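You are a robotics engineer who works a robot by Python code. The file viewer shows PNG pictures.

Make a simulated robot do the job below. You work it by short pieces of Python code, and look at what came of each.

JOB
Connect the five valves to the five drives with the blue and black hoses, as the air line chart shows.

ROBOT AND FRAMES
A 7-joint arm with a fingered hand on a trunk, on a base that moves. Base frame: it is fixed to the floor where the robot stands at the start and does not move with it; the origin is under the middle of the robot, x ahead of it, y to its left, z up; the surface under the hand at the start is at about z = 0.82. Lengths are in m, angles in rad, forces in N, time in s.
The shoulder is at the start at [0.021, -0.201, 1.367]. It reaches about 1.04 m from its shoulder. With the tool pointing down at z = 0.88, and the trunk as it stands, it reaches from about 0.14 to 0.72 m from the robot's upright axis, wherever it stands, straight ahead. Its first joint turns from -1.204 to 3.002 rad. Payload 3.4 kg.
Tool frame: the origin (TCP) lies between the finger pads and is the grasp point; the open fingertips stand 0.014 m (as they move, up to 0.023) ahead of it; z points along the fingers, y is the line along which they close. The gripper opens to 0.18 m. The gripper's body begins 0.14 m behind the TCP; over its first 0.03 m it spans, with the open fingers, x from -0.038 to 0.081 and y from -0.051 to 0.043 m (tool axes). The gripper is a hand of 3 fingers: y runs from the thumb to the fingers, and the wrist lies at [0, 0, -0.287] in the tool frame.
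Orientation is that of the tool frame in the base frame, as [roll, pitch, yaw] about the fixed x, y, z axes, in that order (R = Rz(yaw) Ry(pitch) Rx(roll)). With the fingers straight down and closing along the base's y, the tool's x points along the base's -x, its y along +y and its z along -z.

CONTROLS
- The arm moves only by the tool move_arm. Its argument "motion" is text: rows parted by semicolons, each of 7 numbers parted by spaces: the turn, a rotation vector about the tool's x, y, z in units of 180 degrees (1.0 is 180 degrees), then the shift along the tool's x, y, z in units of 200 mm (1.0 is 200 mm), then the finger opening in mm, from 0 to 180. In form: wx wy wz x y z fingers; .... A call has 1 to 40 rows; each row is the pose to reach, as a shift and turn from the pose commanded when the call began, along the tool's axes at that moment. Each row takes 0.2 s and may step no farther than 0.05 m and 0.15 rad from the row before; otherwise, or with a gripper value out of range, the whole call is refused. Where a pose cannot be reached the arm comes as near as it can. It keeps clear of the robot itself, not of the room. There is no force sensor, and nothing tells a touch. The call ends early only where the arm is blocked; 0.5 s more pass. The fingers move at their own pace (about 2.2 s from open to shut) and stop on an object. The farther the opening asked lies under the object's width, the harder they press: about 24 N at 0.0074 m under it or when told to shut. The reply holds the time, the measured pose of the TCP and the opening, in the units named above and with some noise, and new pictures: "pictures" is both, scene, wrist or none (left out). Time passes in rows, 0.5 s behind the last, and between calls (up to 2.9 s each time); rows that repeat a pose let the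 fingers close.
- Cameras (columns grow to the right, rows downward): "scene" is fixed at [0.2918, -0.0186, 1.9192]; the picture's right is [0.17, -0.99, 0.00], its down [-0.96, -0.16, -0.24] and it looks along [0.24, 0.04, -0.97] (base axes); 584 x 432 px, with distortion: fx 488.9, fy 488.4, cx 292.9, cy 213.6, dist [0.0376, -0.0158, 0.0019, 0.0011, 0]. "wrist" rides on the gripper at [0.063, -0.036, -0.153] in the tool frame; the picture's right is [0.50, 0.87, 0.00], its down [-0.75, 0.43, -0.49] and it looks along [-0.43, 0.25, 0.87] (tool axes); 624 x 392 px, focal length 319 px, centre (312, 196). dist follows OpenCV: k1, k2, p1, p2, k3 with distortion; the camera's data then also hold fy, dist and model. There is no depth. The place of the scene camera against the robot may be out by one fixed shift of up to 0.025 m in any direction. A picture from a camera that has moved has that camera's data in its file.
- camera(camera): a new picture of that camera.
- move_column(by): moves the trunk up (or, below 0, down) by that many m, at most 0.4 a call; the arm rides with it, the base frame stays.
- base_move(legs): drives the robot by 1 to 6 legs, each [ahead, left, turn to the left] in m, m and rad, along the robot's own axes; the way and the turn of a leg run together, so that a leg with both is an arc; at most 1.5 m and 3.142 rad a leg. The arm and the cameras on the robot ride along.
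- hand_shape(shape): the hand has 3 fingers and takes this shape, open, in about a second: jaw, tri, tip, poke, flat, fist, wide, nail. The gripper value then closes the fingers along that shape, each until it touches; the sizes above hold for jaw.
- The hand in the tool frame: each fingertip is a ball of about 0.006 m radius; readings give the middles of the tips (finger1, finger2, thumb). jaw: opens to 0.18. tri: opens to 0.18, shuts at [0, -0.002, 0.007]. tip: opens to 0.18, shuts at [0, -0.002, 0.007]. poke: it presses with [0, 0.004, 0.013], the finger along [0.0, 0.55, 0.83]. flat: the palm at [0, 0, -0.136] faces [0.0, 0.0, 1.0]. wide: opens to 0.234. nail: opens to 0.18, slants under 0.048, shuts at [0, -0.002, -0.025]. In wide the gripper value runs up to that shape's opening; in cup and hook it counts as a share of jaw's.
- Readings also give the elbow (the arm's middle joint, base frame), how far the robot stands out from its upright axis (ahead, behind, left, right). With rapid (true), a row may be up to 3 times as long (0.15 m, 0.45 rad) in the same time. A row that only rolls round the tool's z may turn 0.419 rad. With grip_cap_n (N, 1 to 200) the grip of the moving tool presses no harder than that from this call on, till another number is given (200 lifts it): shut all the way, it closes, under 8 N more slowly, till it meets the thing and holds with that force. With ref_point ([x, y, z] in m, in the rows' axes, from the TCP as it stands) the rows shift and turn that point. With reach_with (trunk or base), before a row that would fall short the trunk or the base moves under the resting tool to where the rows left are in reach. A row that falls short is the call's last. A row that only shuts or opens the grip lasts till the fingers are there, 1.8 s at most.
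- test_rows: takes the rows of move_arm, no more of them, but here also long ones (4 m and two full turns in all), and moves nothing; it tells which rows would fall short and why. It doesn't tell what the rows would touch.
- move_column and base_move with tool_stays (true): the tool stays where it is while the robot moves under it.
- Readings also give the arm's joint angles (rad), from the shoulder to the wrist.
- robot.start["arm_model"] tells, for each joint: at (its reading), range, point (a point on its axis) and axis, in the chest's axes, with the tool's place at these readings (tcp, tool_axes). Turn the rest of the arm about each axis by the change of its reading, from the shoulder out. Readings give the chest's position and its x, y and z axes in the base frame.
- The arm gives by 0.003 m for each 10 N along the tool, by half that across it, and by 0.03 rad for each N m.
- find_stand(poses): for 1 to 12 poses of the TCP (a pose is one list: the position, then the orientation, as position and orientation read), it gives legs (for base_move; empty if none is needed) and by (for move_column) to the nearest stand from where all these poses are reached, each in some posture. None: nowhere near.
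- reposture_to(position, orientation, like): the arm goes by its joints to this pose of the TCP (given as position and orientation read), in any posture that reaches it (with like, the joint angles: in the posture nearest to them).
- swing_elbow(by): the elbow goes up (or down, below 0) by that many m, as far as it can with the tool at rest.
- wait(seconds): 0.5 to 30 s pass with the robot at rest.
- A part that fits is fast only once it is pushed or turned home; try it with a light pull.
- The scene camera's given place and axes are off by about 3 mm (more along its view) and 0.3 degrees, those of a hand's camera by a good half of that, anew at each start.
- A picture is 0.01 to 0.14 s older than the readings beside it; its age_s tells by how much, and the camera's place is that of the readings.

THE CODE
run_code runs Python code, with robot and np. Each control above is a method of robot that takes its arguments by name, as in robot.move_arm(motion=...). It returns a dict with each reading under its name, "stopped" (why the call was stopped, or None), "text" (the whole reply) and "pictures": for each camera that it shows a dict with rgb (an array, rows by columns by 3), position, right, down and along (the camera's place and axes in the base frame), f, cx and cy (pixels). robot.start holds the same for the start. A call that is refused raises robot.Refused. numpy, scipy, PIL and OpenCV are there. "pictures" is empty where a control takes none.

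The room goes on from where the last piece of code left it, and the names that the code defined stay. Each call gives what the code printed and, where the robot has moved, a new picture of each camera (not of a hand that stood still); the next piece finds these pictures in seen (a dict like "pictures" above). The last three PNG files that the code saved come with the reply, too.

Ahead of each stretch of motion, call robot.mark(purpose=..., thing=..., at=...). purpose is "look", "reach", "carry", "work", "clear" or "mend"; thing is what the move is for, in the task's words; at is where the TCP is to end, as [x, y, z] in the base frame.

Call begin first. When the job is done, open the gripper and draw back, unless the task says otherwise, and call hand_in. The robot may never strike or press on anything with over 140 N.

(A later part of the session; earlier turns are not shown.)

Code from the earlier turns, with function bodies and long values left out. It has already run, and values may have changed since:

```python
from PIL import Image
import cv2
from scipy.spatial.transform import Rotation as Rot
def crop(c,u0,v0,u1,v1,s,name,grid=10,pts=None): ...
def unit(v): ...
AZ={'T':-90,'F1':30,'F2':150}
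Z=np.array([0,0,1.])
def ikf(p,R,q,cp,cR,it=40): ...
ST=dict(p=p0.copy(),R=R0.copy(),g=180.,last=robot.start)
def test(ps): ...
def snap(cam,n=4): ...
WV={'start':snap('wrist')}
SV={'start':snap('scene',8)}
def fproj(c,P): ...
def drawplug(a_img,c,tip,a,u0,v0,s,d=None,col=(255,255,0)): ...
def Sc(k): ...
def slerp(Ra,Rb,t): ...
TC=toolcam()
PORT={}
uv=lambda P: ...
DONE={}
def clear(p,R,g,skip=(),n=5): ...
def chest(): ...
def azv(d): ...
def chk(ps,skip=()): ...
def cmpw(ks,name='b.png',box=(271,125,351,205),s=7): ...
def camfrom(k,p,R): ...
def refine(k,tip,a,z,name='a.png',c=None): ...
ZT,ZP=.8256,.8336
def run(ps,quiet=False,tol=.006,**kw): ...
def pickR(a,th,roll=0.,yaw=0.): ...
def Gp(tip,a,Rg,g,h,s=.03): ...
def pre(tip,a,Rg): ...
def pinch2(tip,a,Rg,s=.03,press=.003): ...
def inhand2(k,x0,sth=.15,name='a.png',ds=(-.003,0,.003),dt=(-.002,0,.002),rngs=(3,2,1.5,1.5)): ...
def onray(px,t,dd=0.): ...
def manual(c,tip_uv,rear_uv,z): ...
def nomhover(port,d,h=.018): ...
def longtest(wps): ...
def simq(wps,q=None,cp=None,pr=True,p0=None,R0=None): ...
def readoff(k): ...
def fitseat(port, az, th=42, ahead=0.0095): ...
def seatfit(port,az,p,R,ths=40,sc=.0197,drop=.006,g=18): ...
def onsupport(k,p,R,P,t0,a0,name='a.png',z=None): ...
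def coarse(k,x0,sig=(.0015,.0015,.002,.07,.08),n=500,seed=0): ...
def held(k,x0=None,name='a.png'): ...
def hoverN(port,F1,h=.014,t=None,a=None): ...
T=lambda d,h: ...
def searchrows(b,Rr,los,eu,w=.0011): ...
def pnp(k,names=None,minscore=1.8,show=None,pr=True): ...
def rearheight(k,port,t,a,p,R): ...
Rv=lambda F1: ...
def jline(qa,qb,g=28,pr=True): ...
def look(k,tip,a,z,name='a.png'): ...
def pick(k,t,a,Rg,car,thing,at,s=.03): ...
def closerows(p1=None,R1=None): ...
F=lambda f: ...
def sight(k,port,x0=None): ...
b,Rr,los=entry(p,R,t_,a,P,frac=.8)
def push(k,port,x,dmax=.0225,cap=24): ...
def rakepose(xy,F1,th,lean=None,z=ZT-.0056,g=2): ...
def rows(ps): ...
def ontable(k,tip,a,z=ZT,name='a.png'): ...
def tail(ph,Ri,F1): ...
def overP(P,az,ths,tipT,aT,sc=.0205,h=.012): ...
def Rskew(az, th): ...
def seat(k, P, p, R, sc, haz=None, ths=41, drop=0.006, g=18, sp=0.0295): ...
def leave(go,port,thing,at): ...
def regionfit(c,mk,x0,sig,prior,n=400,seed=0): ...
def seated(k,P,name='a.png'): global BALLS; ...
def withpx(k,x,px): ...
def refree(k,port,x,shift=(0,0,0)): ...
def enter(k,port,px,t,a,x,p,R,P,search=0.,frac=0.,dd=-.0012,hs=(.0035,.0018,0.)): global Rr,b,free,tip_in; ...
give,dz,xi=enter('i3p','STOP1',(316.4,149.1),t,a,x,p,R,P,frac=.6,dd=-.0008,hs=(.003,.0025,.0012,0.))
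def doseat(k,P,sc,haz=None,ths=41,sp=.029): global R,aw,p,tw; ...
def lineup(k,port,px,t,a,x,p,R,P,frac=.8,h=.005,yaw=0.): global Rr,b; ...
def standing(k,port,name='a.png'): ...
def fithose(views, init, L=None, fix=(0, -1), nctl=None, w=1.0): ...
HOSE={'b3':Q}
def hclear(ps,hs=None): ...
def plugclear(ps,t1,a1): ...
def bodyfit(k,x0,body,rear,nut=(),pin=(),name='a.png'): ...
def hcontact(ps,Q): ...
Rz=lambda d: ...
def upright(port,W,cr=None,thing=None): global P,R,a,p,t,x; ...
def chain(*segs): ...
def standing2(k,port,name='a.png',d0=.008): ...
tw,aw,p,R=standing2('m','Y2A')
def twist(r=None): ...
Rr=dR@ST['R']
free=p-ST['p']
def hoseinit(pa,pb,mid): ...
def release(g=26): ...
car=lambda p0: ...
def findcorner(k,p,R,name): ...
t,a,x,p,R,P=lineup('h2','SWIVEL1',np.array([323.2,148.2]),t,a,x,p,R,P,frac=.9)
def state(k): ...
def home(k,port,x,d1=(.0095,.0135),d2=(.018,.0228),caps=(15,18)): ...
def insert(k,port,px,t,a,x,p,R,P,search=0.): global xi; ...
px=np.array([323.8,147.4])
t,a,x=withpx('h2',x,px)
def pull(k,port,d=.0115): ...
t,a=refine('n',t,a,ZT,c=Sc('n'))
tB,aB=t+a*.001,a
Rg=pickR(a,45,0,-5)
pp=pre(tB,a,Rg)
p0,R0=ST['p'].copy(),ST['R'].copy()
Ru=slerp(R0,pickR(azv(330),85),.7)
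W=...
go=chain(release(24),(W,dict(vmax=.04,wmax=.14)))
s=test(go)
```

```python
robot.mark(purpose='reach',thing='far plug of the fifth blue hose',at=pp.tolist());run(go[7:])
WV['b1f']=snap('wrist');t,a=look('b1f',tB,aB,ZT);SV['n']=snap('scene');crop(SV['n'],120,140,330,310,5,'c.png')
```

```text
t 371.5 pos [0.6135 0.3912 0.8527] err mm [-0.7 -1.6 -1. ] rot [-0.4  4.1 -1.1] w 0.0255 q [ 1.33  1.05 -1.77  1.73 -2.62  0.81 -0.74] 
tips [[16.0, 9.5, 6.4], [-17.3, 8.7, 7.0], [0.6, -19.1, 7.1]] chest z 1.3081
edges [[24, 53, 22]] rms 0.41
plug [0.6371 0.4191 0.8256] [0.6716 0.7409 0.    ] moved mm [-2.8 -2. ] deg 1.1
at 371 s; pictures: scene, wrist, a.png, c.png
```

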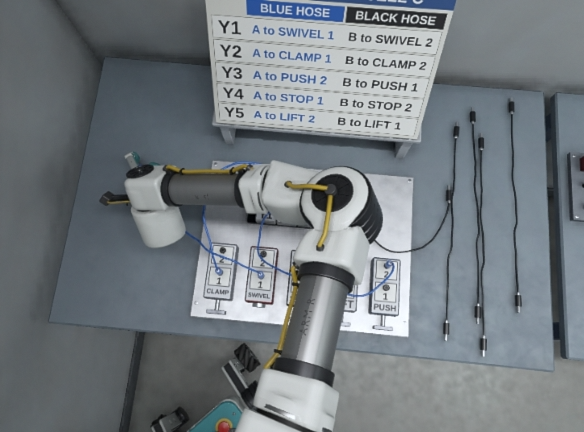

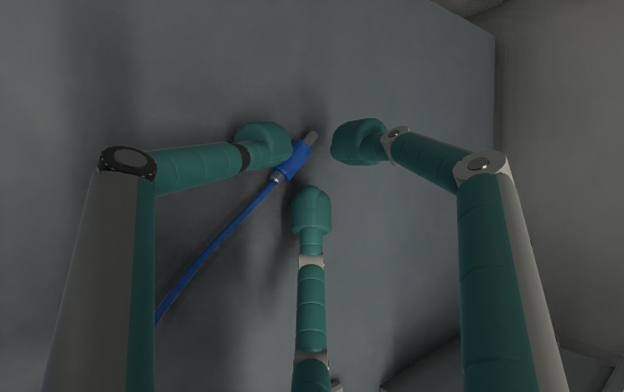

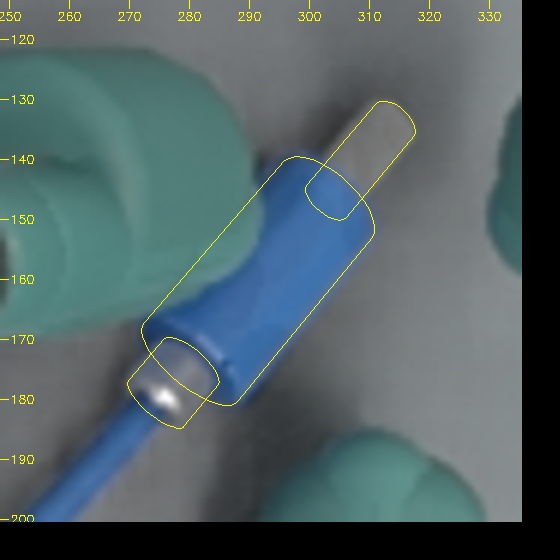

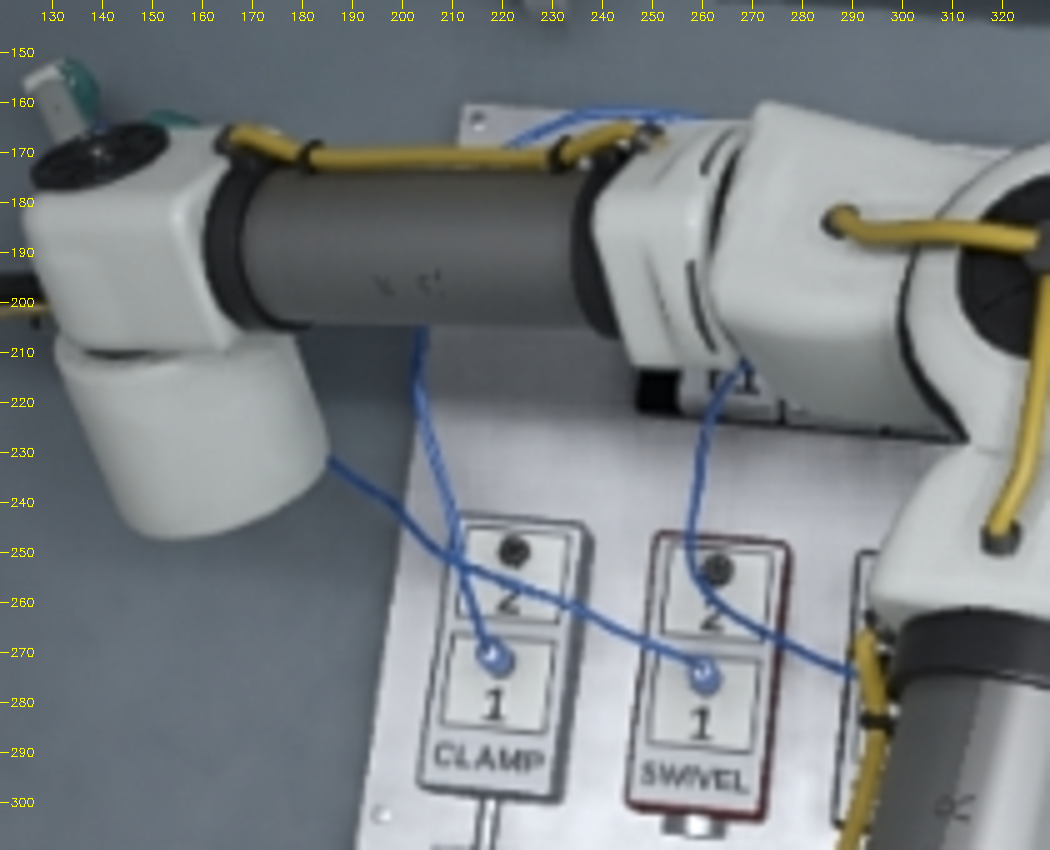

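```python
Rg=pickR(a,45,0,-5);pS,RS=fitseat('Y1A',25,41)
car=lambda p0:[(p0+[-.005,-.03,.07],pickR(azv(40),50),11),(np.array([.595,.27,1.03]),pickR(azv(36),58),11),(np.array([.572,.15,1.04]),pickR(azv(31),61),11),(np.array([.567,.108,.97]),pickR(azv(28),52),11),(pS+Z*.012,RS,11)]
pn=pinch2(t,a,Rg,s=.029);ps=chain(pn,(car(pn[-1][0]),dict(vmax=.035,wmax=.12)));print(len(ps),test(ps)[:200]);print(chk(ps[9:]));simq([pn[-1]]+car(pn[-1][0]));hcontact(ps[10:],HOSE['b2'])
```

```text
23 every row is in reach
fingertips at the last pose, as now bent (base frame): [[0.596, 0.097, 0.915], [0.586, 0.074, 0.893], [0.573, 0.104, 0.894]]
(7.0, 'plugY2A', 'F2.0.7', 13)
[ 1.29  1.02 -1.77  1.65 -2.64  0.74 -0.75] err 0.0 elbow [ 0.48 -0.04  1.24]
[ 1.44  1.13 -1.77  1.77 -2.37  0.86 -0.93] err 0.0 elbow [ 0.48 -0.08  1.28]
[ 1.66  1.41 -1.68  1.96 -1.99  1.15 -1.22] err 0.0 elbow [ 0.44 -0.17  1.31]
[ 1.67  1.72 -1.64  2.12 -1.92  1.22 -1.31] err 0.0 elbow [ 0.37 -0.27  1.3 ]
[ 1.57  1.86 -1.8   2.25 -2.28  0.95 -1.09] err 0.0 elbow [ 0.33 -0.31  1.3 ]
[ 1.63  1.84 -2.14  2.28 -2.86  0.86 -0.62] err 0.031 elbow [ 0.34 -0.3   1.29]
0 [0.605 0.325 0.959] 42 F2.2.0 [-0.32 -0.9  -0.29]
1 [0.601 0.305 0.985] 41 F2.2.0 [-0.12 -0.63 -0.76]
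2 [0.598 0.285 1.01 ] 47 F2.1.3 [-0.22 -0.65 -0.73]
3 [0.593 0.261 1.028] 45 F2.1.0 [-0.16 -0.52 -0.84]
4 [0.587 0.231 1.033] 37 F2.0.5 [-0.05 -0.4  -0.91]
5 [0.581 0.199 1.036] 28 F2.0.0 [ 0.09 -0.2  -0.98]
6 [0.575 0.167 1.038] 31 F2.0.0 [ 0.53  0.13 -0.84]
7 [0.571 0.142 1.026] 28 F1.0.0 [ 0.58  0.14 -0.8 ]
8 [0.569 0.125 0.998] 20 F1.0.2 [ 0.92  0.28 -0.28]
9 [0.568 0.11  0.97 ] 21 F1.0.7 [ 0.98  0.17 -0.05]
10 [0.573 0.099 0.94 ] 20 F1.1.0 [ 0.94 -0.07  0.32]
11 [0.578 0.092 0.917] 16 F2.0.8 [ 0.94 -0.33 -0.08]
12 [0.58  0.089 0.906] 13 F2.0.7 [ 0.84 -0.48  0.24]
at 371 s; pictures: scene, wrist
```

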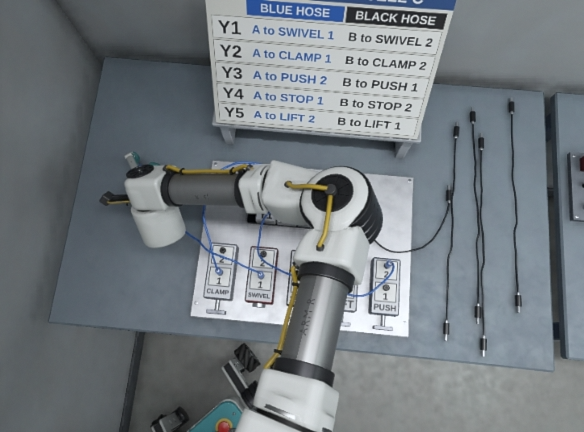

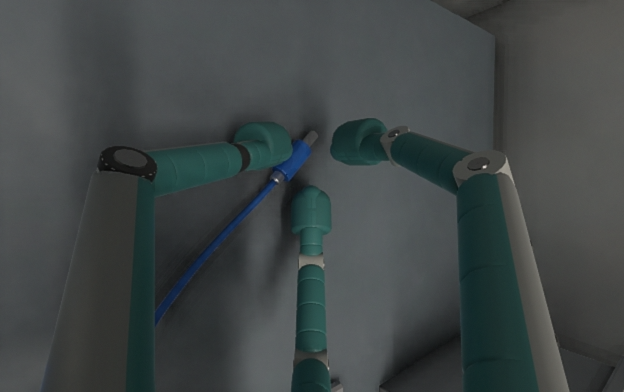

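```python
for az in(22,25): 
    p_,R_=fitseat('Y1A',az,41);print(az,clear(p_-Z*.007,R_,21,n=3),longtest([pn[-1]]+car(pn[-1][0])[:-1]+[(p_+Z*.012,R_,11),(p_-Z*.008,R_,21)]))
c_=clear(pS-Z*.007,RS,21,skip=('valves',),n=1)[0]
if c_[0]>1.5:
    robot.mark(purpose='reach',thing='far plug of the fifth blue hose',at=pn[-1][0].tolist())
    out=pick('b1f',t,a,Rg,car,'far plug of the fifth blue hose',pS,s=.029)
    if out: tipT,aT,xh,p,R=out;print(np.round(xh,4),np.degrees(xh[3:]))
```

```text
22 [(0.2, 'valves', 'T.0.0'), (3.3, 'fY1A', 'T.0.0'), (6.1, 'fY2A', 'F2.0.5')] every row is in reach /7
25 [(0.2, 'valves', 'T.0.0'), (3.5, 'fY1A', 'T.0.0'), (4.3, 'fY2A', 'F2.0.5')] every row is in reach /7
24 every row is in reach (7.0, 'plugY2A', 'F2.0.7', 14)
t 373.1 pos [0.6163 0.3989 0.836 ] err mm [-1.4  1.3  3. ] rot [5.6 4.1 4.8] w 0.0165 q [ 1.3   1.02 -1.77  1.67 -2.64  0.75 -0.74] 
tips [[6.8, 4.1, 4.5], [-9.8, 6.6, 6.0], [0.0, -10.5, 6.0]] chest z 1.3089
score 45.3 edges [[0, 41, 31]] rms 0.51
centre [-5.4 -2.2  7. ] tip [11.6  5.9 26.3] a [0.6288 0.3009 0.717 ] theta 44.1 ball dist [11.5, 9.9, 9.9] s [19.2, 27.8, 26.8] pinch above axis 1.0
t 377.3 pos [0.5813 0.0867 0.905 ] err mm [ 0.9 -2.4 -1. ] rot [ 0.1  1.1 -3.1] w 0.014 q [ 1.67  1.85 -2.17  2.3  -2.89  0.88 -0.64] 
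tips [[6.9, 3.6, 5.4], [-10.6, 6.7, 7.1], [-0.2, -11.9, 5.5]] chest z 1.3089
score 55.6 edges [[0, 44, 29]] rms 0.36
centre [-6.4 -3.3  7.5] tip [ 9.8  5.3 27.4] a [0.599  0.3162 0.7356] theta 42.6 ball dist [12.4, 10.8, 10.8] s [18.4, 26.7, 27.5] pinch above axis 1.7
rings ['Y2B', 'Y3B', 'SWIVEL2'] res 0.1 vs cmd [-1.4 -3.7 -0.7] [-0.3  2.  -1.6]
[-0.0064 -0.0033  0.0075 -0.0257  0.7438] [-1.4715 42.6174]
at 377 s; pictures: scene, wrist, b.png
```

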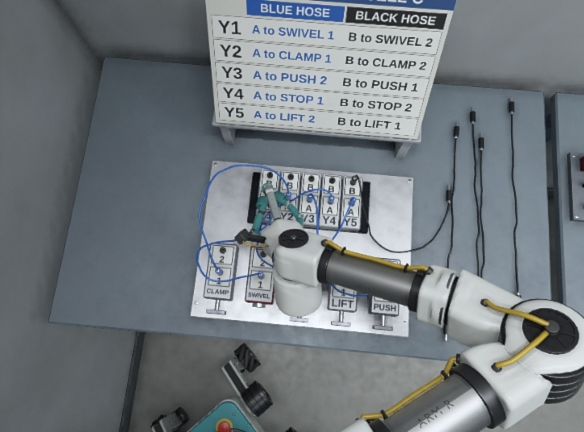

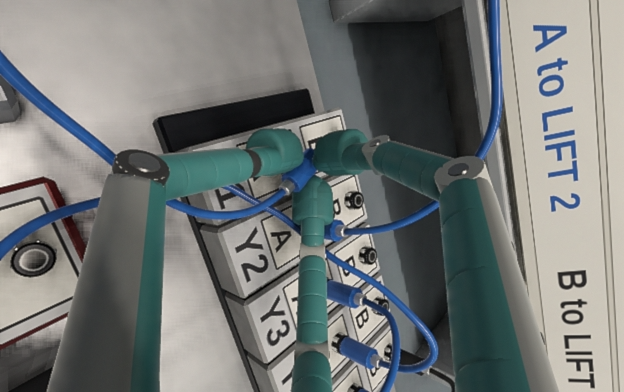

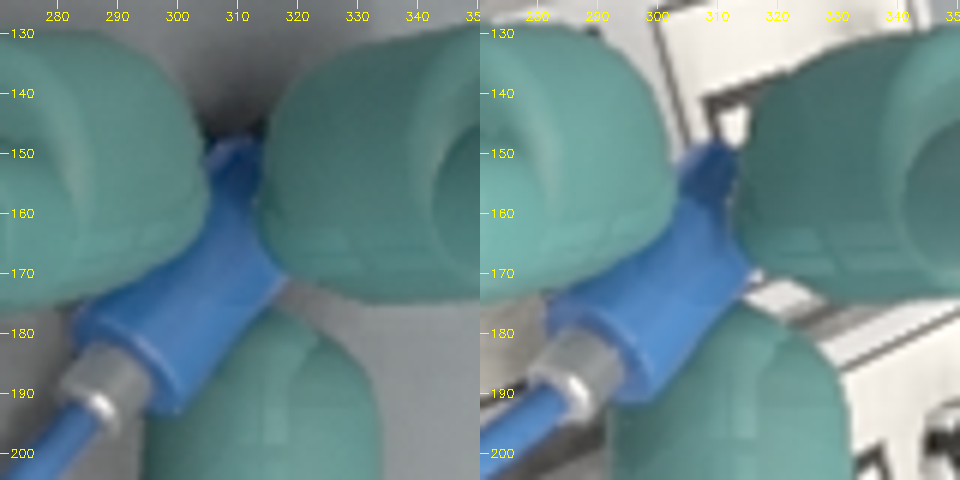

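```python
ok=doseat('b1f',PORT['Y1A'],.0185,sp=.026)
```

```text
hand az 24.9 plug [0.89 0.45 0.03] pinch s 27.1 back -2.1
every row is in reach [(0.4, 'valves', 'T.0.0'), (1.9, 'fY1A', 'T.0.0'), (3.4, 'fY2A', 'F2.0.7')]
t 379.4 pos [0.5836 0.0921 0.8888] err mm [-0.7 -2.1  0.8] rot [-2.   3.9 -3.6] w 0.0213 q [ 2.02  1.94 -2.47  2.26 -2.86  0.88 -0.81] 
tips [[14.5, 8.2, 6.4], [-15.6, 8.8, 6.5], [0.4, -16.1, 7.1]] chest z 1.3069
rings ['Y2B', 'Y3B', 'SWIVEL2'] res 0.1 vs cmd [-1.3 -3.5  0.9] [-2.1  4.5 -1.8]
score 45.7 az -13.3 hand az 24.9 pitch 0.4 support s,left [24.5  5. ] balls s,left,up [[18.0, 10.7, 13.0], [21.7, -12.0, -6.4], [38.9, 12.0, -5.7]]
at 380 s; pictures: scene, wrist, a.png
```

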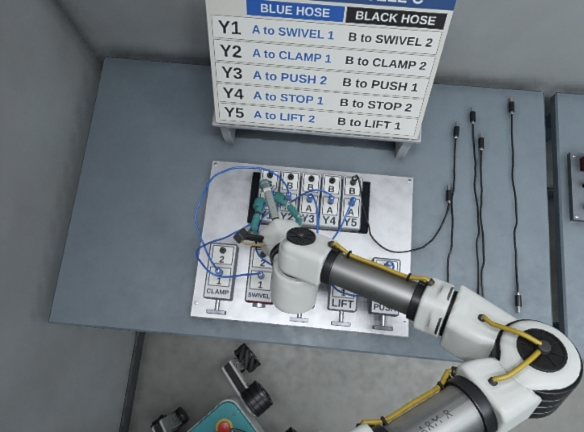

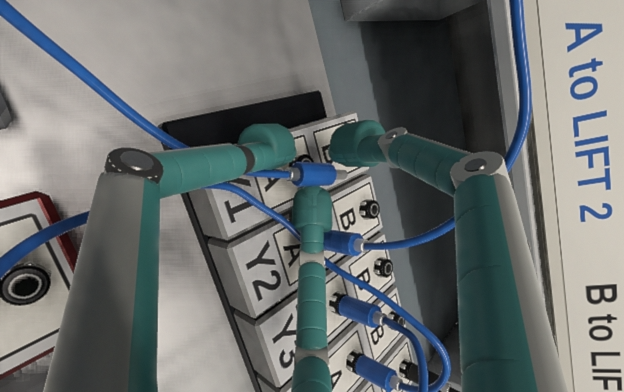

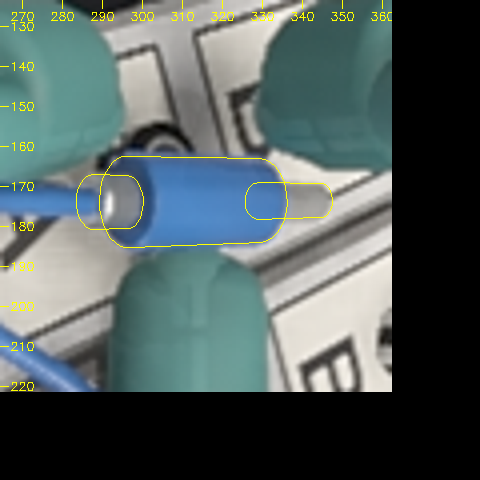

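```python
print(tw,aw,p-ST['p'])
off=p-ST['p']
for th in(41,45,50,55):
    out=[]
    for az in(15,5,-5,-13,-25):
        Rn=pickR(azv(az),th);pn_=Gp(tw,azv(-13),Rn,16,-.006,s=.031)-off
        out.append(longtest([(pn_,Rn,21)])[:44])
    print(th,out)
for dz in(-.1,-.05,0,.05,.1):
    cp=chest()[0]+Z*dz;out=[]
    for az in(15,5,-5,-13,-25):
        Rn=pickR(azv(az),41);pn_=Gp(tw,azv(-13),Rn,16,-.006,s=.031)-off;q,e,_=ikf(pn_,Rn,np.array(ST['last']['joint angles']),cp,chest()[1],it=200);out.append((round(e,3),np.round(q[[2,4,5]],2).tolist()))
    print(dz,out)
```

```text
[0.6123 0.083  0.8843] [ 0.9731 -0.2305  0.0071] [-0.0013 -0.0035  0.0009]
41 ['would fall short: row 1 (row 1: joint 3, 5 a', 'would fall short: row 1 (row 1: joint 3, 5 a', 'would fall short: row 1 (row 1: joint 3, 5 a', 'would fall short: row 1 (row 1: joint 3, 5 a', 'would fall short: row 1 (row 1: joint 3, 5 a']
45 ['every row is in reach /1', 'every row is in reach /1', 'every row is in reach /1', 'every row is in reach /1', 'would fall short: row 1 (row 1: joint 3, 5 a']
50 ['every row is in reach /1', 'every row is in reach /1', 'every row is in reach /1', 'every row is in reach /1', 'every row is in reach /1']
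55 ['every row is in reach /1', 'every row is in reach /1', 'every row is in reach /1', 'every row is in reach /1', 'every row is in reach /1']
-0.1 [(np.float64(0.0), [-1.78, -2.64, 1.15]), (np.float64(0.0), [-1.64, -2.64, 1.38]), (np.float64(0.0), [-1.73, -2.6, 1.58]), (np.float64(0.0), [-1.9, -2.53, 1.7]), (np.float64(0.0), [-2.1, -2.38, 1.79])]
-0.05 [(np.float64(0.0), [-1.85, -2.8, 1.12]), (np.float64(0.0), [-1.68, -2.77, 1.34]), (np.float64(0.0), [-1.83, -2.7, 1.53]), (np.float64(0.0), [-1.96, -2.61, 1.64]), (np.float64(0.0), [-2.08, -2.45, 1.73])]
0 [(np.float64(0.106), [-1.79, -2.86, 1.11]), (np.float64(0.02), [-1.77, -2.86, 1.32]), (np.float64(0.0), [-1.97, -2.78, 1.49]), (np.float64(0.0), [-2.04, -2.67, 1.58]), (np.float64(0.0), [-2.08, -2.5, 1.67])]
0.05 [(np.float64(0.251), [-1.67, -2.86, 1.12]), (np.float64(0.132), [-2.01, -2.86, 1.3]), (np.float64(0.0), [-2.12, -2.83, 1.44]), (np.float64(0.0), [-2.12, -2.71, 1.52]), (np.float64(0.0), [-2.1, -2.54, 1.61])]
0.1 [(np.float64(0.368), [-1.82, -2.86, 1.13]), (np.float64(0.196), [-2.29, -2.86, 1.29]), (np.float64(0.0), [-2.24, -2.86, 1.39]), (np.float64(0.0), [-2.19, -2.74, 1.46]), (np.float64(0.0), [-2.12, -2.57, 1.54])]
at 380 s; pictures: scene, wrist
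```

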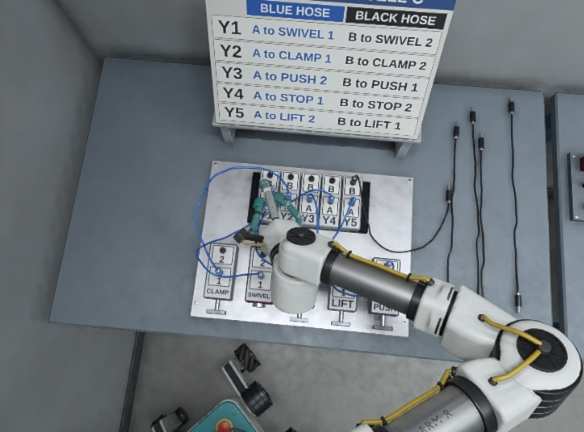

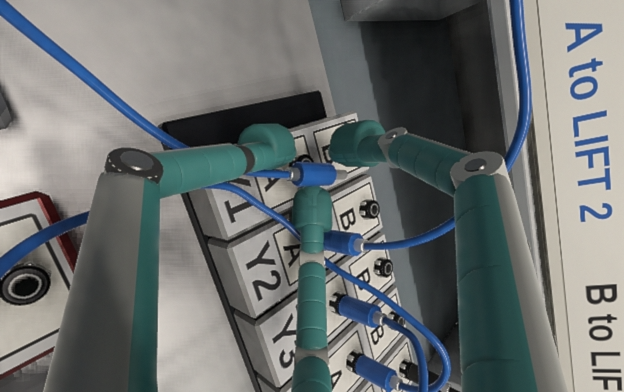

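```python
tp=WV['sb1f']['tips'];l_=unit(np.cross(Z,aw));n_=np.cross(aw,l_);Rcur=R.copy();dRc=ST['R']@R.T
ps=[]
for f,th in zip((.12,.3,.5,.7,.88,1),(43.5,45.5,46,45.5,44,42.5)):
    Rn=pickR(azv(24.9-39.9*f),th);B2=tw-aw*(21.7+(32.3-21.7)*f)/1e3+l_*(-.0121)+n_*(-.0064+.0006*f);pn_=B2-Rn@tp[1]
    S=np.array([[(tw-q)@aw,(q-tw)@l_,(q-tw)@n_] for q in pn_+tp@Rn.T]);ps.append((pn_-off,dRc@Rn,21));print(np.round(S*1e3,1).tolist(),clear(pn_,Rn,21,n=2,skip=('valves',)))
print(test(ps)[:300])
```

```text
[[16.7, 10.6, 12.4], [23.0, -12.1, -6.3], [38.1, 13.3, -5.6]] [(1.8, 'fY1A', 'T.0.0'), (6.5, 'fY2A', 'F2.0.5')]
[[15.2, 10.0, 11.8], [24.9, -12.1, -6.2], [36.7, 15.0, -5.6]] [(2.0, 'fY1A', 'T.0.0'), (10.2, 'fY2A', 'F2.0.5')]
[[14.2, 8.5, 11.8], [27.0, -12.1, -6.1], [34.9, 16.4, -5.5]] [(2.2, 'fY1A', 'T.0.0'), (14.1, 'fY2A', 'F2.0.3')]
[[13.8, 6.5, 12.0], [29.1, -12.1, -6.0], [33.0, 17.2, -5.4]] [(2.2, 'fY1A', 'F2.0.0'), (17.3, 'fY2A', 'F2.0.3')]
[[13.9, 4.4, 12.6], [31.0, -12.1, -5.9], [31.2, 17.5, -5.3]] [(2.2, 'fY1A', 'T.0.0'), (19.6, 'fY2A', 'F2.0.2')]
[[14.4, 3.0, 13.1], [32.3, -12.1, -5.8], [30.0, 17.4, -5.2]] [(1.8, 'fY1A', 'T.0.0'), (20.8, 'fY2A', 'F2.0.2')]
every row is in reach
fingertips at the last pose, as now bent (base frame): [[0.601, 0.092, 0.896], [0.58, 0.082, 0.877], [0.588, 0.111, 0.877]]
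at 380 s; pictures: scene, wrist
```

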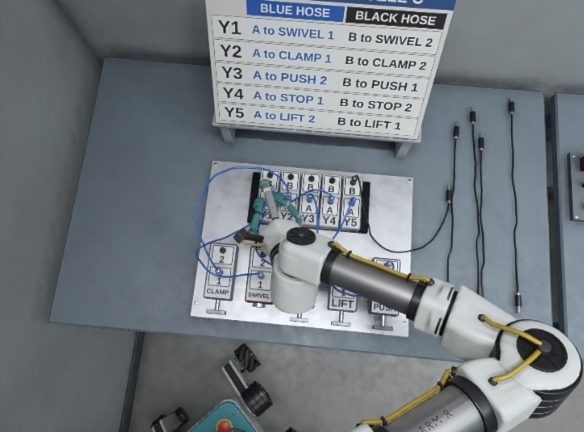

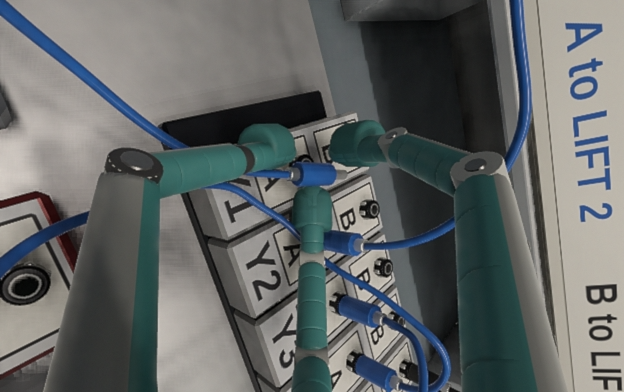

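```python
robot.mark(purpose='mend',thing='turn the hand into line with the blue plug',at=ps[-1][0].tolist())
run(ps);WV['s2']=snap('wrist');tw,aw,p,R=seated('s2',PORT['Y1A'])
```

```text
t 381.5 pos [0.5849 0.0976 0.8895] err mm [0.1 0.9 1. ] rot [ 1.9  1.5 -2.2] w 0.0212 q [ 1.83  1.17 -2.44  2.13 -2.54  1.52  0.26] 
tips [[14.5, 8.2, 6.4], [-14.2, 7.6, 7.3], [0.0, -17.5, 7.3]] chest z 1.3078
rings ['Y1B', 'Y3B'] res 0.2 vs cmd [-1.1 -1.1  0.6] [ 2.2  2.7 -2.3]
score 33.9 az -45.9 hand az -14.8 pitch -0.3 support s,left [28.9  1.9] balls s,left,up [[21.1, 7.4, 12.9], [28.0, -12.8, -6.3], [42.9, 11.9, -6.5]]
at 382 s; pictures: scene, wrist, a.png
```

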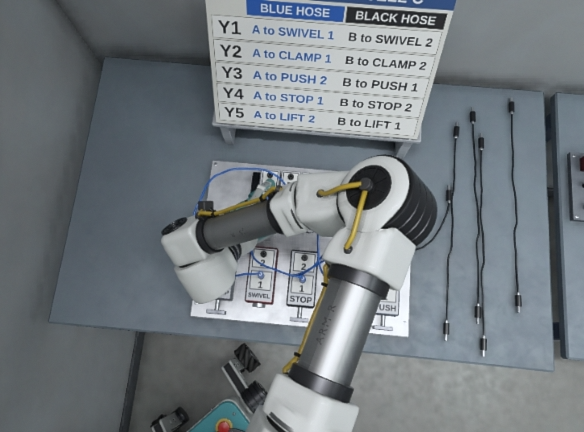

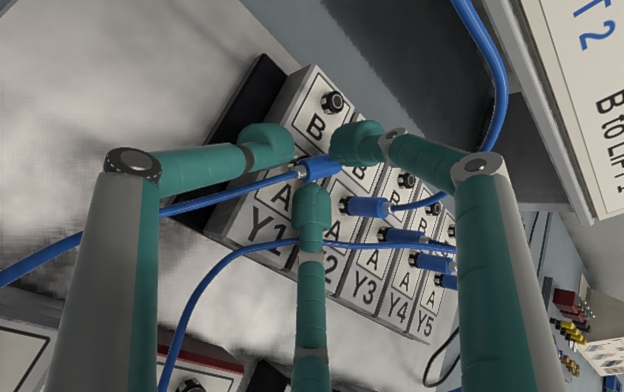

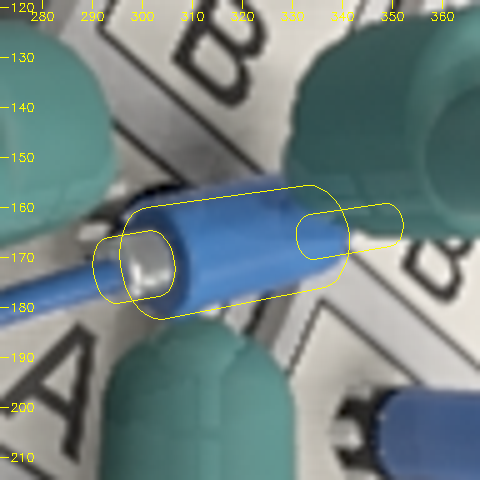

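```python
tp=WV['s2']['tips'];tp0=np.array([np.r_[azv(AZ[f])[:2]*.0165,.007] for f in('F1','F2','T')]);l_=unit(np.cross(Z,aw));n_=np.cross(aw,l_);dRc=ST['R']@R.T;off=p-ST['p']
S0=BALLS[1]*1e3;ps=[]
for f,g in zip((.15,.38,.62,.85,1),(21,21,21,20.5,19)):
    Rn=pickR(azv(-14.8-34*f),42.5-1.5*f);tq=np.array([np.r_[azv(AZ[k])[:2]*(.006+g/2000),.007] for k in('F1','F2','T')]);B2=tw-aw*(S0[0]+(31-S0[0])*f)/1e3+l_*(S0[1]+.5*f)/1e3+n_*(S0[2]+.5*f)/1e3;pn_=B2-Rn@tq[1]
    S=np.array([[(tw-q)@aw,(q-tw)@l_,(q-tw)@n_] for q in pn_+tq@Rn.T]);ps.append((pn_-off,dRc@Rn,g));print(np.round(S*1e3,1).tolist(),clear(pn_,Rn,g,n=2,skip=('valves',)))
s=test(ps);print(s[:100])
if s.startswith('every'):
    run(ps);WV['s3']=snap('wrist');tw,aw,p,R=seated('s3',PORT['Y1A'])
```

```text
[[19.8, 7.4, 12.1], [28.4, -12.7, -6.3], [41.0, 13.0, -6.3]] [(0.2, 'fY1A', 'F2.0.0'), (24.4, 'fY2A', 'F2.0.2')]
[[18.0, 6.1, 12.3], [29.1, -12.6, -6.2], [38.1, 14.6, -6.2]] [(0.1, 'fY1A', 'F2.0.0'), (25.0, 'fY2A', 'F2.0.0')]
[[16.3, 4.5, 12.6], [29.9, -12.5, -6.0], [34.8, 15.7, -6.1]] [(0.2, 'fY1A', 'F2.0.0'), (25.7, 'fY2A', 'F2.0.0')]
[[15.1, 2.3, 12.5], [30.5, -12.4, -5.9], [31.6, 15.8, -5.9]] [(-0.3, 'fY1A', 'T.0.0'), (24.7, 'plugY2A', 'F1.0.0')]
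[[15.2, 0.4, 11.8], [31.0, -12.3, -5.8], [29.6, 14.5, -5.8]] [(-1.8, 'fY1A', 'T.0.0'), (23.3, 'plugY2A', 'F1.0.0')]
every row is in reach
fingertips at the last pose, as now bent (base frame): [[0.6, 0.082, 0.897], [
t 383.0 pos [0.5881 0.0962 0.8886] err mm [-1.   1.1  0.4] rot [ 1.7  3.1 -2.6] w 0.0193 q [ 1.56  0.99 -2.1   1.72 -2.18  1.74  0.48] 
tips [[14.5, 7.9, 6.8], [-13.9, 8.1, 7.3], [0.5, -15.4, 6.6]] chest z 1.3137
rings ['Y1B', 'Y2B', 'Y3B'] res 0.2 vs cmd [-0.9  0.1 -0.1] [ 2.4  2.9 -1.2]
score 42.3 az -41.8 hand az -48.7 pitch -1.7 support s,left [30.1  2.4] balls s,left,up [[17.0, 1.2, 12.2], [33.8, -11.1, -7.1], [30.6, 16.2, -6.0]]
at 383 s; pictures: scene, wrist, a.png
```

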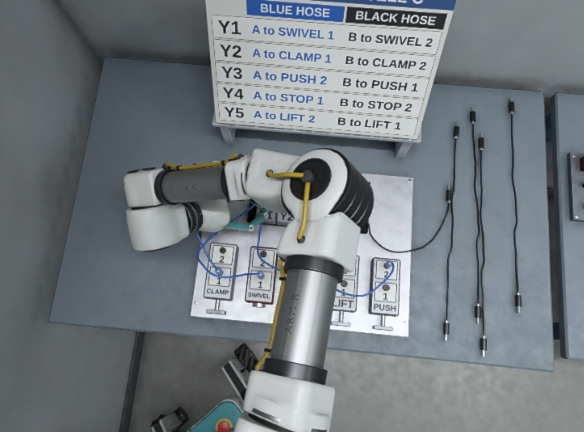

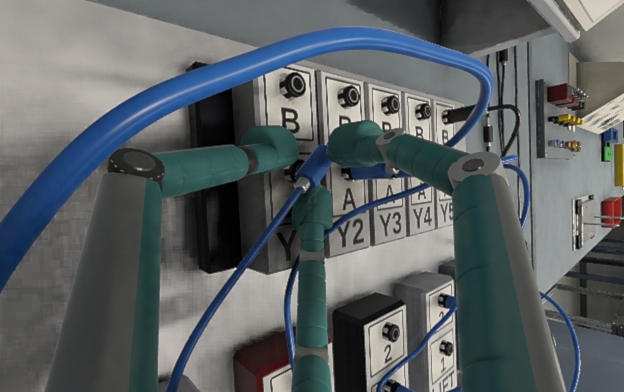

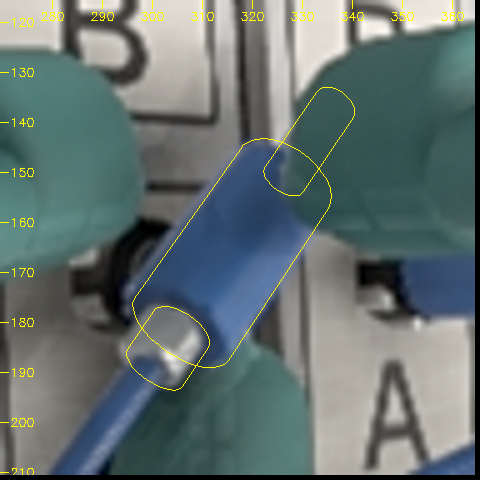

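```python
p0,R0=ST['p'].copy(),ST['R'].copy();p1=p0+aw*.0008+Z*.0003
ph,Ri=hoverN('Y1A',318,.013);ph=ph-[-.001,-.0008,0];print(clear(ph-Z*.03,Ri,24))
W=[(p0+[0,0,.035],slerp(R0,Ri,.35),0),(ph+[-.001,0,.008],slerp(R0,Ri,.9),0),(ph,Ri,0)];simq(W+[(ph-Z*.035,Ri,0)])
upright('Y1A',W,cr=[(p1,R0,11),(p1+Z*.001,R0,0),(p1+Z*.004,R0,0),(p1+Z*.013,R0,0)])
```

```text
[(4.9, 'fY1A', 'F1.0.0'), (9.2, 'valves', 'F1.0.0'), (19.2, 'plugY2A', 'F1.0.5'), (22.2, 'fY2A', 'F1.0.2'), (22.7, 'fY2B', 'F1.0.8')]
[ 1.68  1.27 -2.    1.77 -1.99  1.56  0.14] err 0.0 elbow [ 0.46 -0.13  1.32]
[ 1.63  1.49 -1.89  1.52 -1.46  1.34 -0.49] err 0.0 elbow [ 0.42 -0.2   1.31]
[ 1.59  1.49 -1.9   1.44 -1.33  1.31 -0.62] err 0.0 elbow [ 0.42 -0.2   1.3 ]
[ 1.52  1.46 -1.92  1.4  -1.3   1.22 -0.64] err 0.0 elbow [ 0.43 -0.19  1.3 ]
15 every row is in reach
 (13.2, 'fY1A', 'T.0.0', 0) [0.886, 0.889, 0.893, 0.896, 0.896, 0.896, 0.897, 0.898, 0.898, 0.894, 0.891]
t 385.2 pos [0.5888 0.0939 0.9024] err mm [-0.9 -0.7  0.9] rot [ 0.4  4.3 -1. ] w 0.0145 q [ 1.58  1.01 -2.1   1.74 -2.17  1.77  0.46] 
tips [[6.8, 3.8, 4.5], [-6.6, 5.0, 5.7], [0.3, -10.3, 5.3]] chest z 1.3139
closed [-0.0013 -0.0026  0.0012  0.0578  0.2066] 18.1 0.0145
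t 388.6 pos [0.5904 0.0936 0.9251] err mm [-0.5 -0.2 -0.4] rot [ 4.2  2.  -3. ] w 0.0121 q [ 1.61  1.5  -1.91  1.48 -1.34  1.31 -0.59] 
tips [[4.7, 3.2, 4.5], [-7.8, 5.1, 6.3], [0.3, -8.7, 6.4]] chest z 1.3139
h n [2, 3, 7, 2] res [-0.01, -0.11, 0.09, -0.1] rms 0.49 tip [-2.9  0.4 31.6] a [-0.025  0.05   0.998] th 0.2 ball [8.1, 8.1, 8.2] s [27.1, 24.9, 25.7]
score 14.5 tip px [309.3 153.9]
rings ['Y1A', 'Y1B', 'Y2B', 'Y3B', 'Y4B', 'CLAMP2', 'SWIVEL2'] res 0.2 vs cmd [-1.8 -1.7 -0.7] [ 5.2  3.  -3.7]
ring points 31 port shift mm [-0.08  0.07]
tip-port [-8.8  2.  15.9] axis [-0.205  0.06  -0.977] port px [320.2 131.6]
at 389 s; pictures: scene, wrist, a.png, b.png
```

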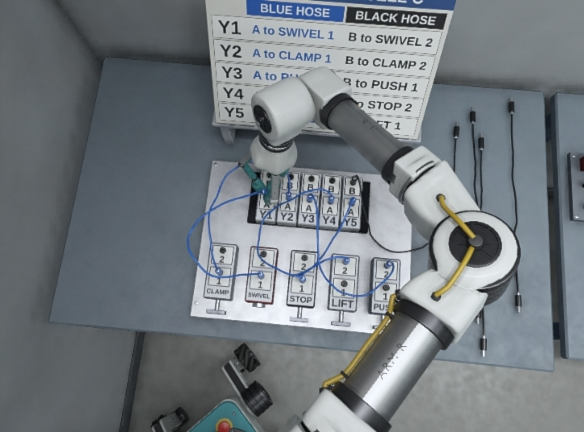

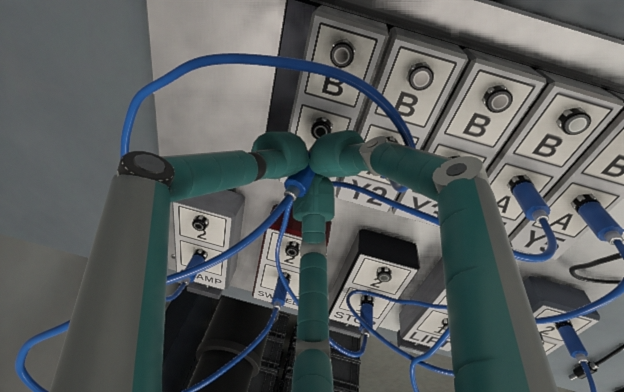

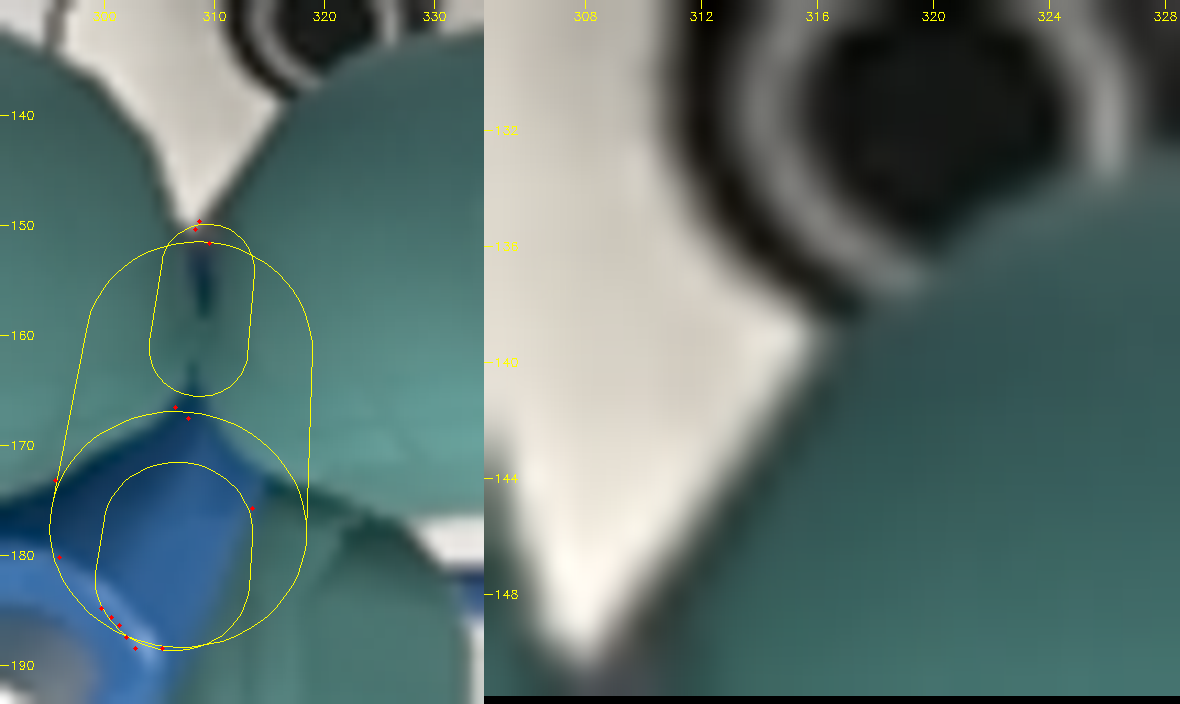

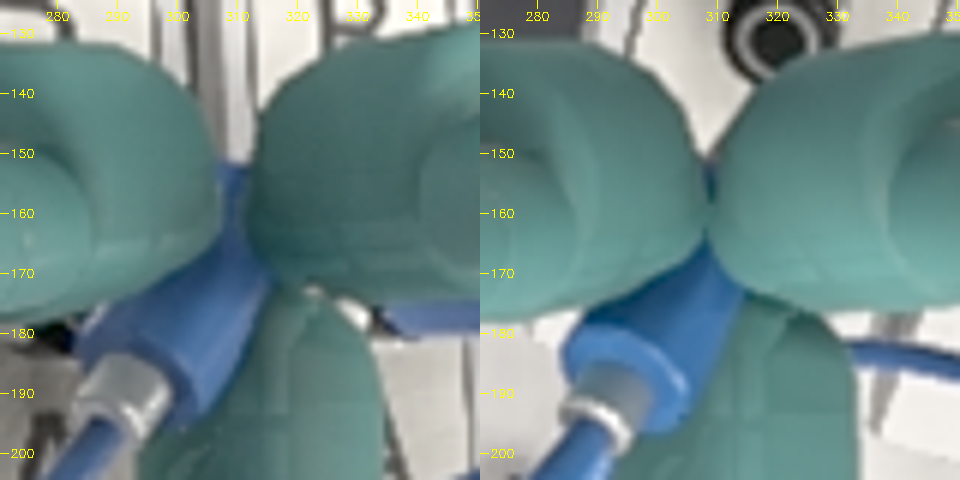

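```python
crop(np.clip((WV['h']['f32']/255)**.6*300,0,255).astype(np.uint8),274,142,324,206,15,'b.png',grid=4)
t,a,x=inhand2('h',np.r_[-.004,-.002,.003,0,.5],sth=.15,name='a.png');print(x,np.degrees(x[3:]),fproj(TC,t))
```

```text
score 47.5 edges [[0, 35, 30]] rms 0.47
centre [-5.9 -2.5  2.2] tip [ 6.9  2.4 25.4] a [0.474  0.1812 0.8617] theta 30.2 ball dist [9.2, 7.9, 8.1] s [18.9, 23.0, 21.5] pinch above axis -0.2
[-0.0059 -0.0025  0.0022 -0.0803  0.5267] [-4.6014 30.1766] [[320.4098 146.1075]]
at 389 s; pictures: b.png, a.png
```

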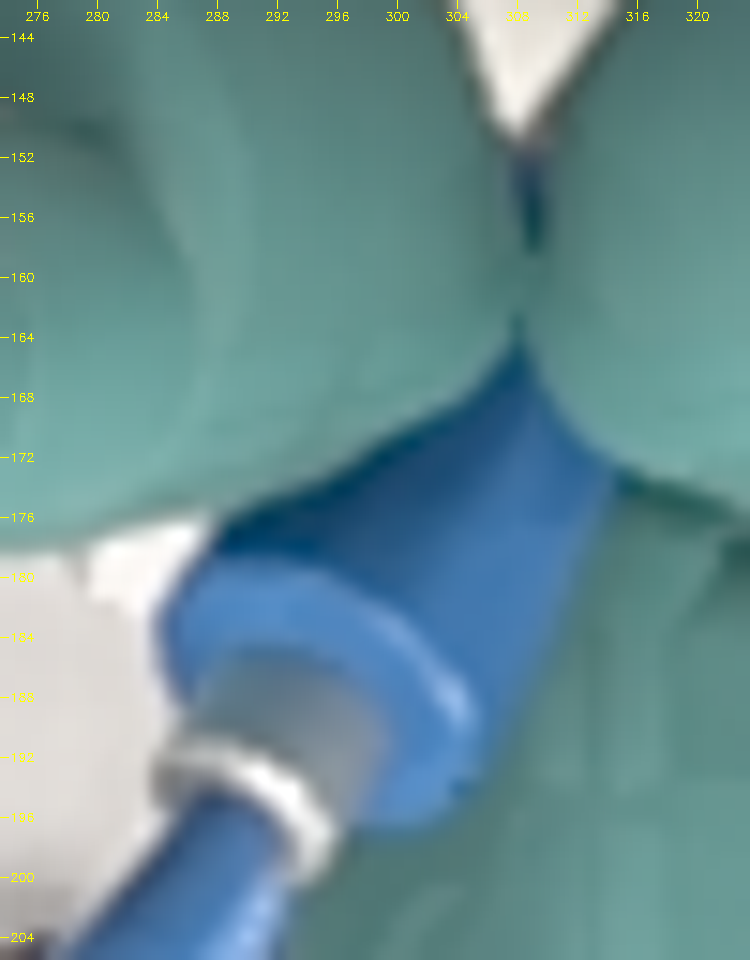

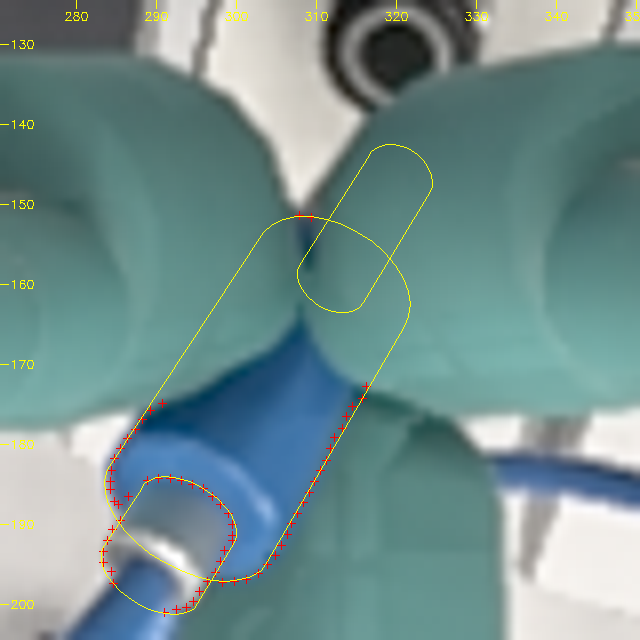

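```python
x30=x.copy()
def sight2(k,port,x0):
    WV[k]=snap('wrist',8);t,a,x=inhand2(k,x0,sth=.03,name='a.png',ds=(-.0015,.0015),dt=(0,));p,R,obs=pnp(k,minscore=1.5);P=PORT[port];print('tip px',fproj(TC,t)[0].round(1),'tip-port',np.round((p+R@t-P)*1e3,1),'axis',np.round(R@a,3),'port px',fproj(camfrom(k,p,R),P)[0].round(1));return t,a,x,p,R,P
dR=Rot.from_rotvec(np.cross(R@a,-Z)*.9).as_matrix();Rn=dR@R;los=Rn@unit(t-TC['position']);los=los/-los[2];P=PORT['Y1A'];print(los)
Rr=dR@ST['R'];off=p-ST['p'];tip0=p+R@t;tip1=P-los*.006
ps=[(tip0+(tip1-tip0)*f-slerp(R,Rn,f)@t-off,slerp(ST['R'],Rr,f),0) for f in(.25,.6,.9,1)];s=test(chain(ps,[(P-Z*.009-Rn@t-off,Rr,0)]));print(s[:40],clear(P-Z*.009-Rn@t,Rn,10))
if s.startswith('every'):
    robot.mark(purpose='work',thing='push the blue plug into Y1A',at=(P-Z*.013-Rn@t).tolist());run(ps);t,a,x,p,R,P=sight2('h2','Y1A',x30)
    SV['n']=snap('scene',10);im=crop(SV['n'],250,175,290,215,20,None,grid=5);drawplug(im,Sc('n'),p+R@t,R@a,250,175,20);Image.fromarray(im).save('b.png')
```

```text
[-0.9379  0.1281 -1.    ]
every row is in reach
fingertips at the  [(-12.6, 'chart', 'cam'), (0.6, 'fY1A', 'F1.0.0'), (8.0, 'valves', 'F1.0.0'), (11.4, 'fY2B', 'F1.1.0'), (18.7, 'plugY2A', 'F1.0.5')]
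t 390.0 pos [0.6007 0.0897 0.9106] err mm [-1.  -1.4 -0.3] rot [-0.1 -3.5 -2.8] w 0.012 q [ 1.47  1.42 -1.94  1.16 -0.94  1.36 -0.94] 
tips [[4.9, 2.1, 4.9], [-7.4, 6.4, 6.4], [0.3, -8.7, 6.4]] chest z 1.3139
score 44.7 edges [[0, 35, 30]] rms 0.47
centre [-6.6 -2.2  3.2] tip [ 6.1  2.6 26.6] a [0.4682 0.1773 0.8657] theta 29.7 ball dist [9.8, 8.4, 8.7] s [19.4, 23.1, 22.2] pinch above axis 1.2
rings ['Y1B', 'Y2B', 'Y3B', 'Y4B'] res 0.1 vs cmd [-2.4 -1.9 -0.3] [ 0.8 -2.7 -2.1]
tip px [319.9 146.7] tip-port [ 4.  -0.9  5.6] axis [ 0.033 -0.019 -0.999] port px [320.1 145.2]
at 390 s; pictures: scene, wrist, a.png, b.png
```

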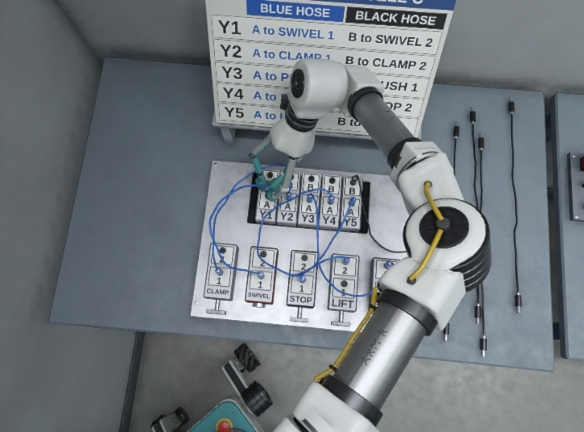

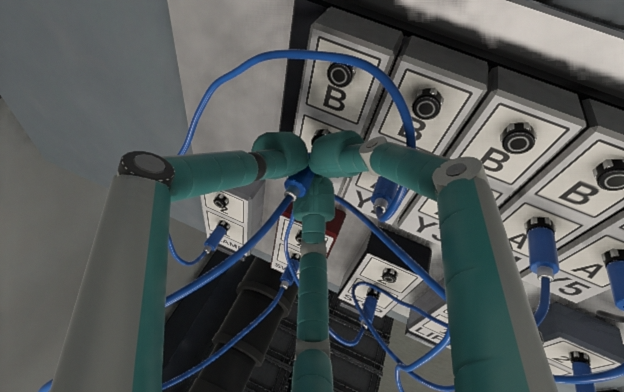

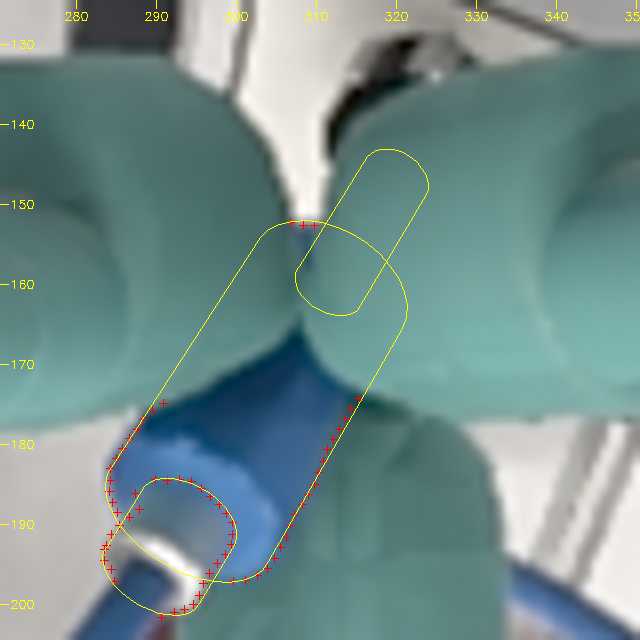

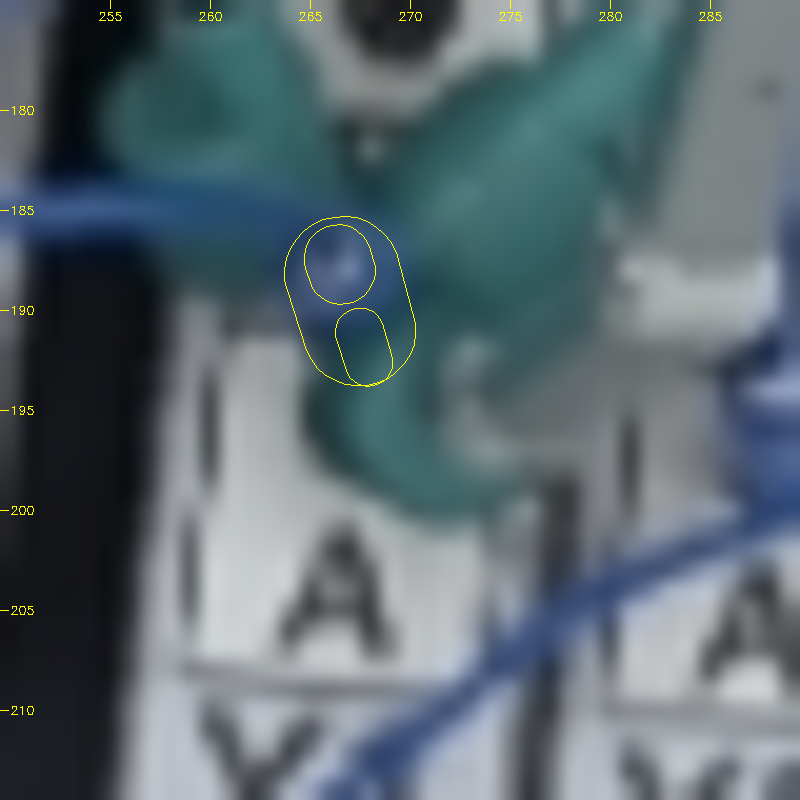

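```python
print(clear(p,R,10,n=3));c=camfrom('h2',p,R);print('cam',c['position'],uv(c['position']))
print(list(SV))
k0=list(SV)[0]
def shift(a,b,box):
    u0,v0,u1,v1=box;A=a['f32'][v0:v1,u0:u1].mean(2).astype(np.float32);B=b['f32'][v0:v1,u0:u1].mean(2).astype(np.float32);return np.round(cv2.phaseCorrelate(A,B,cv2.createHanningWindow(A.shape[::-1],cv2.CV_32F))[0],2)
for box in((208,0,272,48),(390,0,454,48),(380,100,428,148),(205,100,245,148)): print(box,shift(SV['m'],SV['n'],box),shift(SV['l'],SV['n'],box))
crop(SV['n'],250,60,350,160,9,'a.png')
```

```text
[(-7.6, 'chart', 'cam'), (16.6, 'fY1A', 'F1.0.0'), (21.4, 'plugY2A', 'F1.0.5')]
cam [0.7241 0.0753 1.0243] [0.7276 0.0242 1.0243]
['start', 'mid', 'pre1', 'g1', 'g1c', 'l1', 'd1', 'h1', 'pre2', 'l2', 'c2', 'h2', 'i2', 'b1', 'pre3', 'l3', 'd3', 'h3', 'r3b', 'avg', 'L0', 'c5', 'h5', 'i5e', 'h4', 'k4', 'k4f', 'k3n', 'n', 'm', 'l']
(208, 0, 272, 48) [-0.01  0.02] [0.   0.02]
(390, 0, 454, 48) [-0.03 -0.  ] [-0.    0.01]
(380, 100, 428, 148) [ 0.38 -0.25] [ 0.43 -0.21]
(205, 100, 245, 148) [-0.03  0.02] [-0.02  0.03]
at 390 s; pictures: a.png
```

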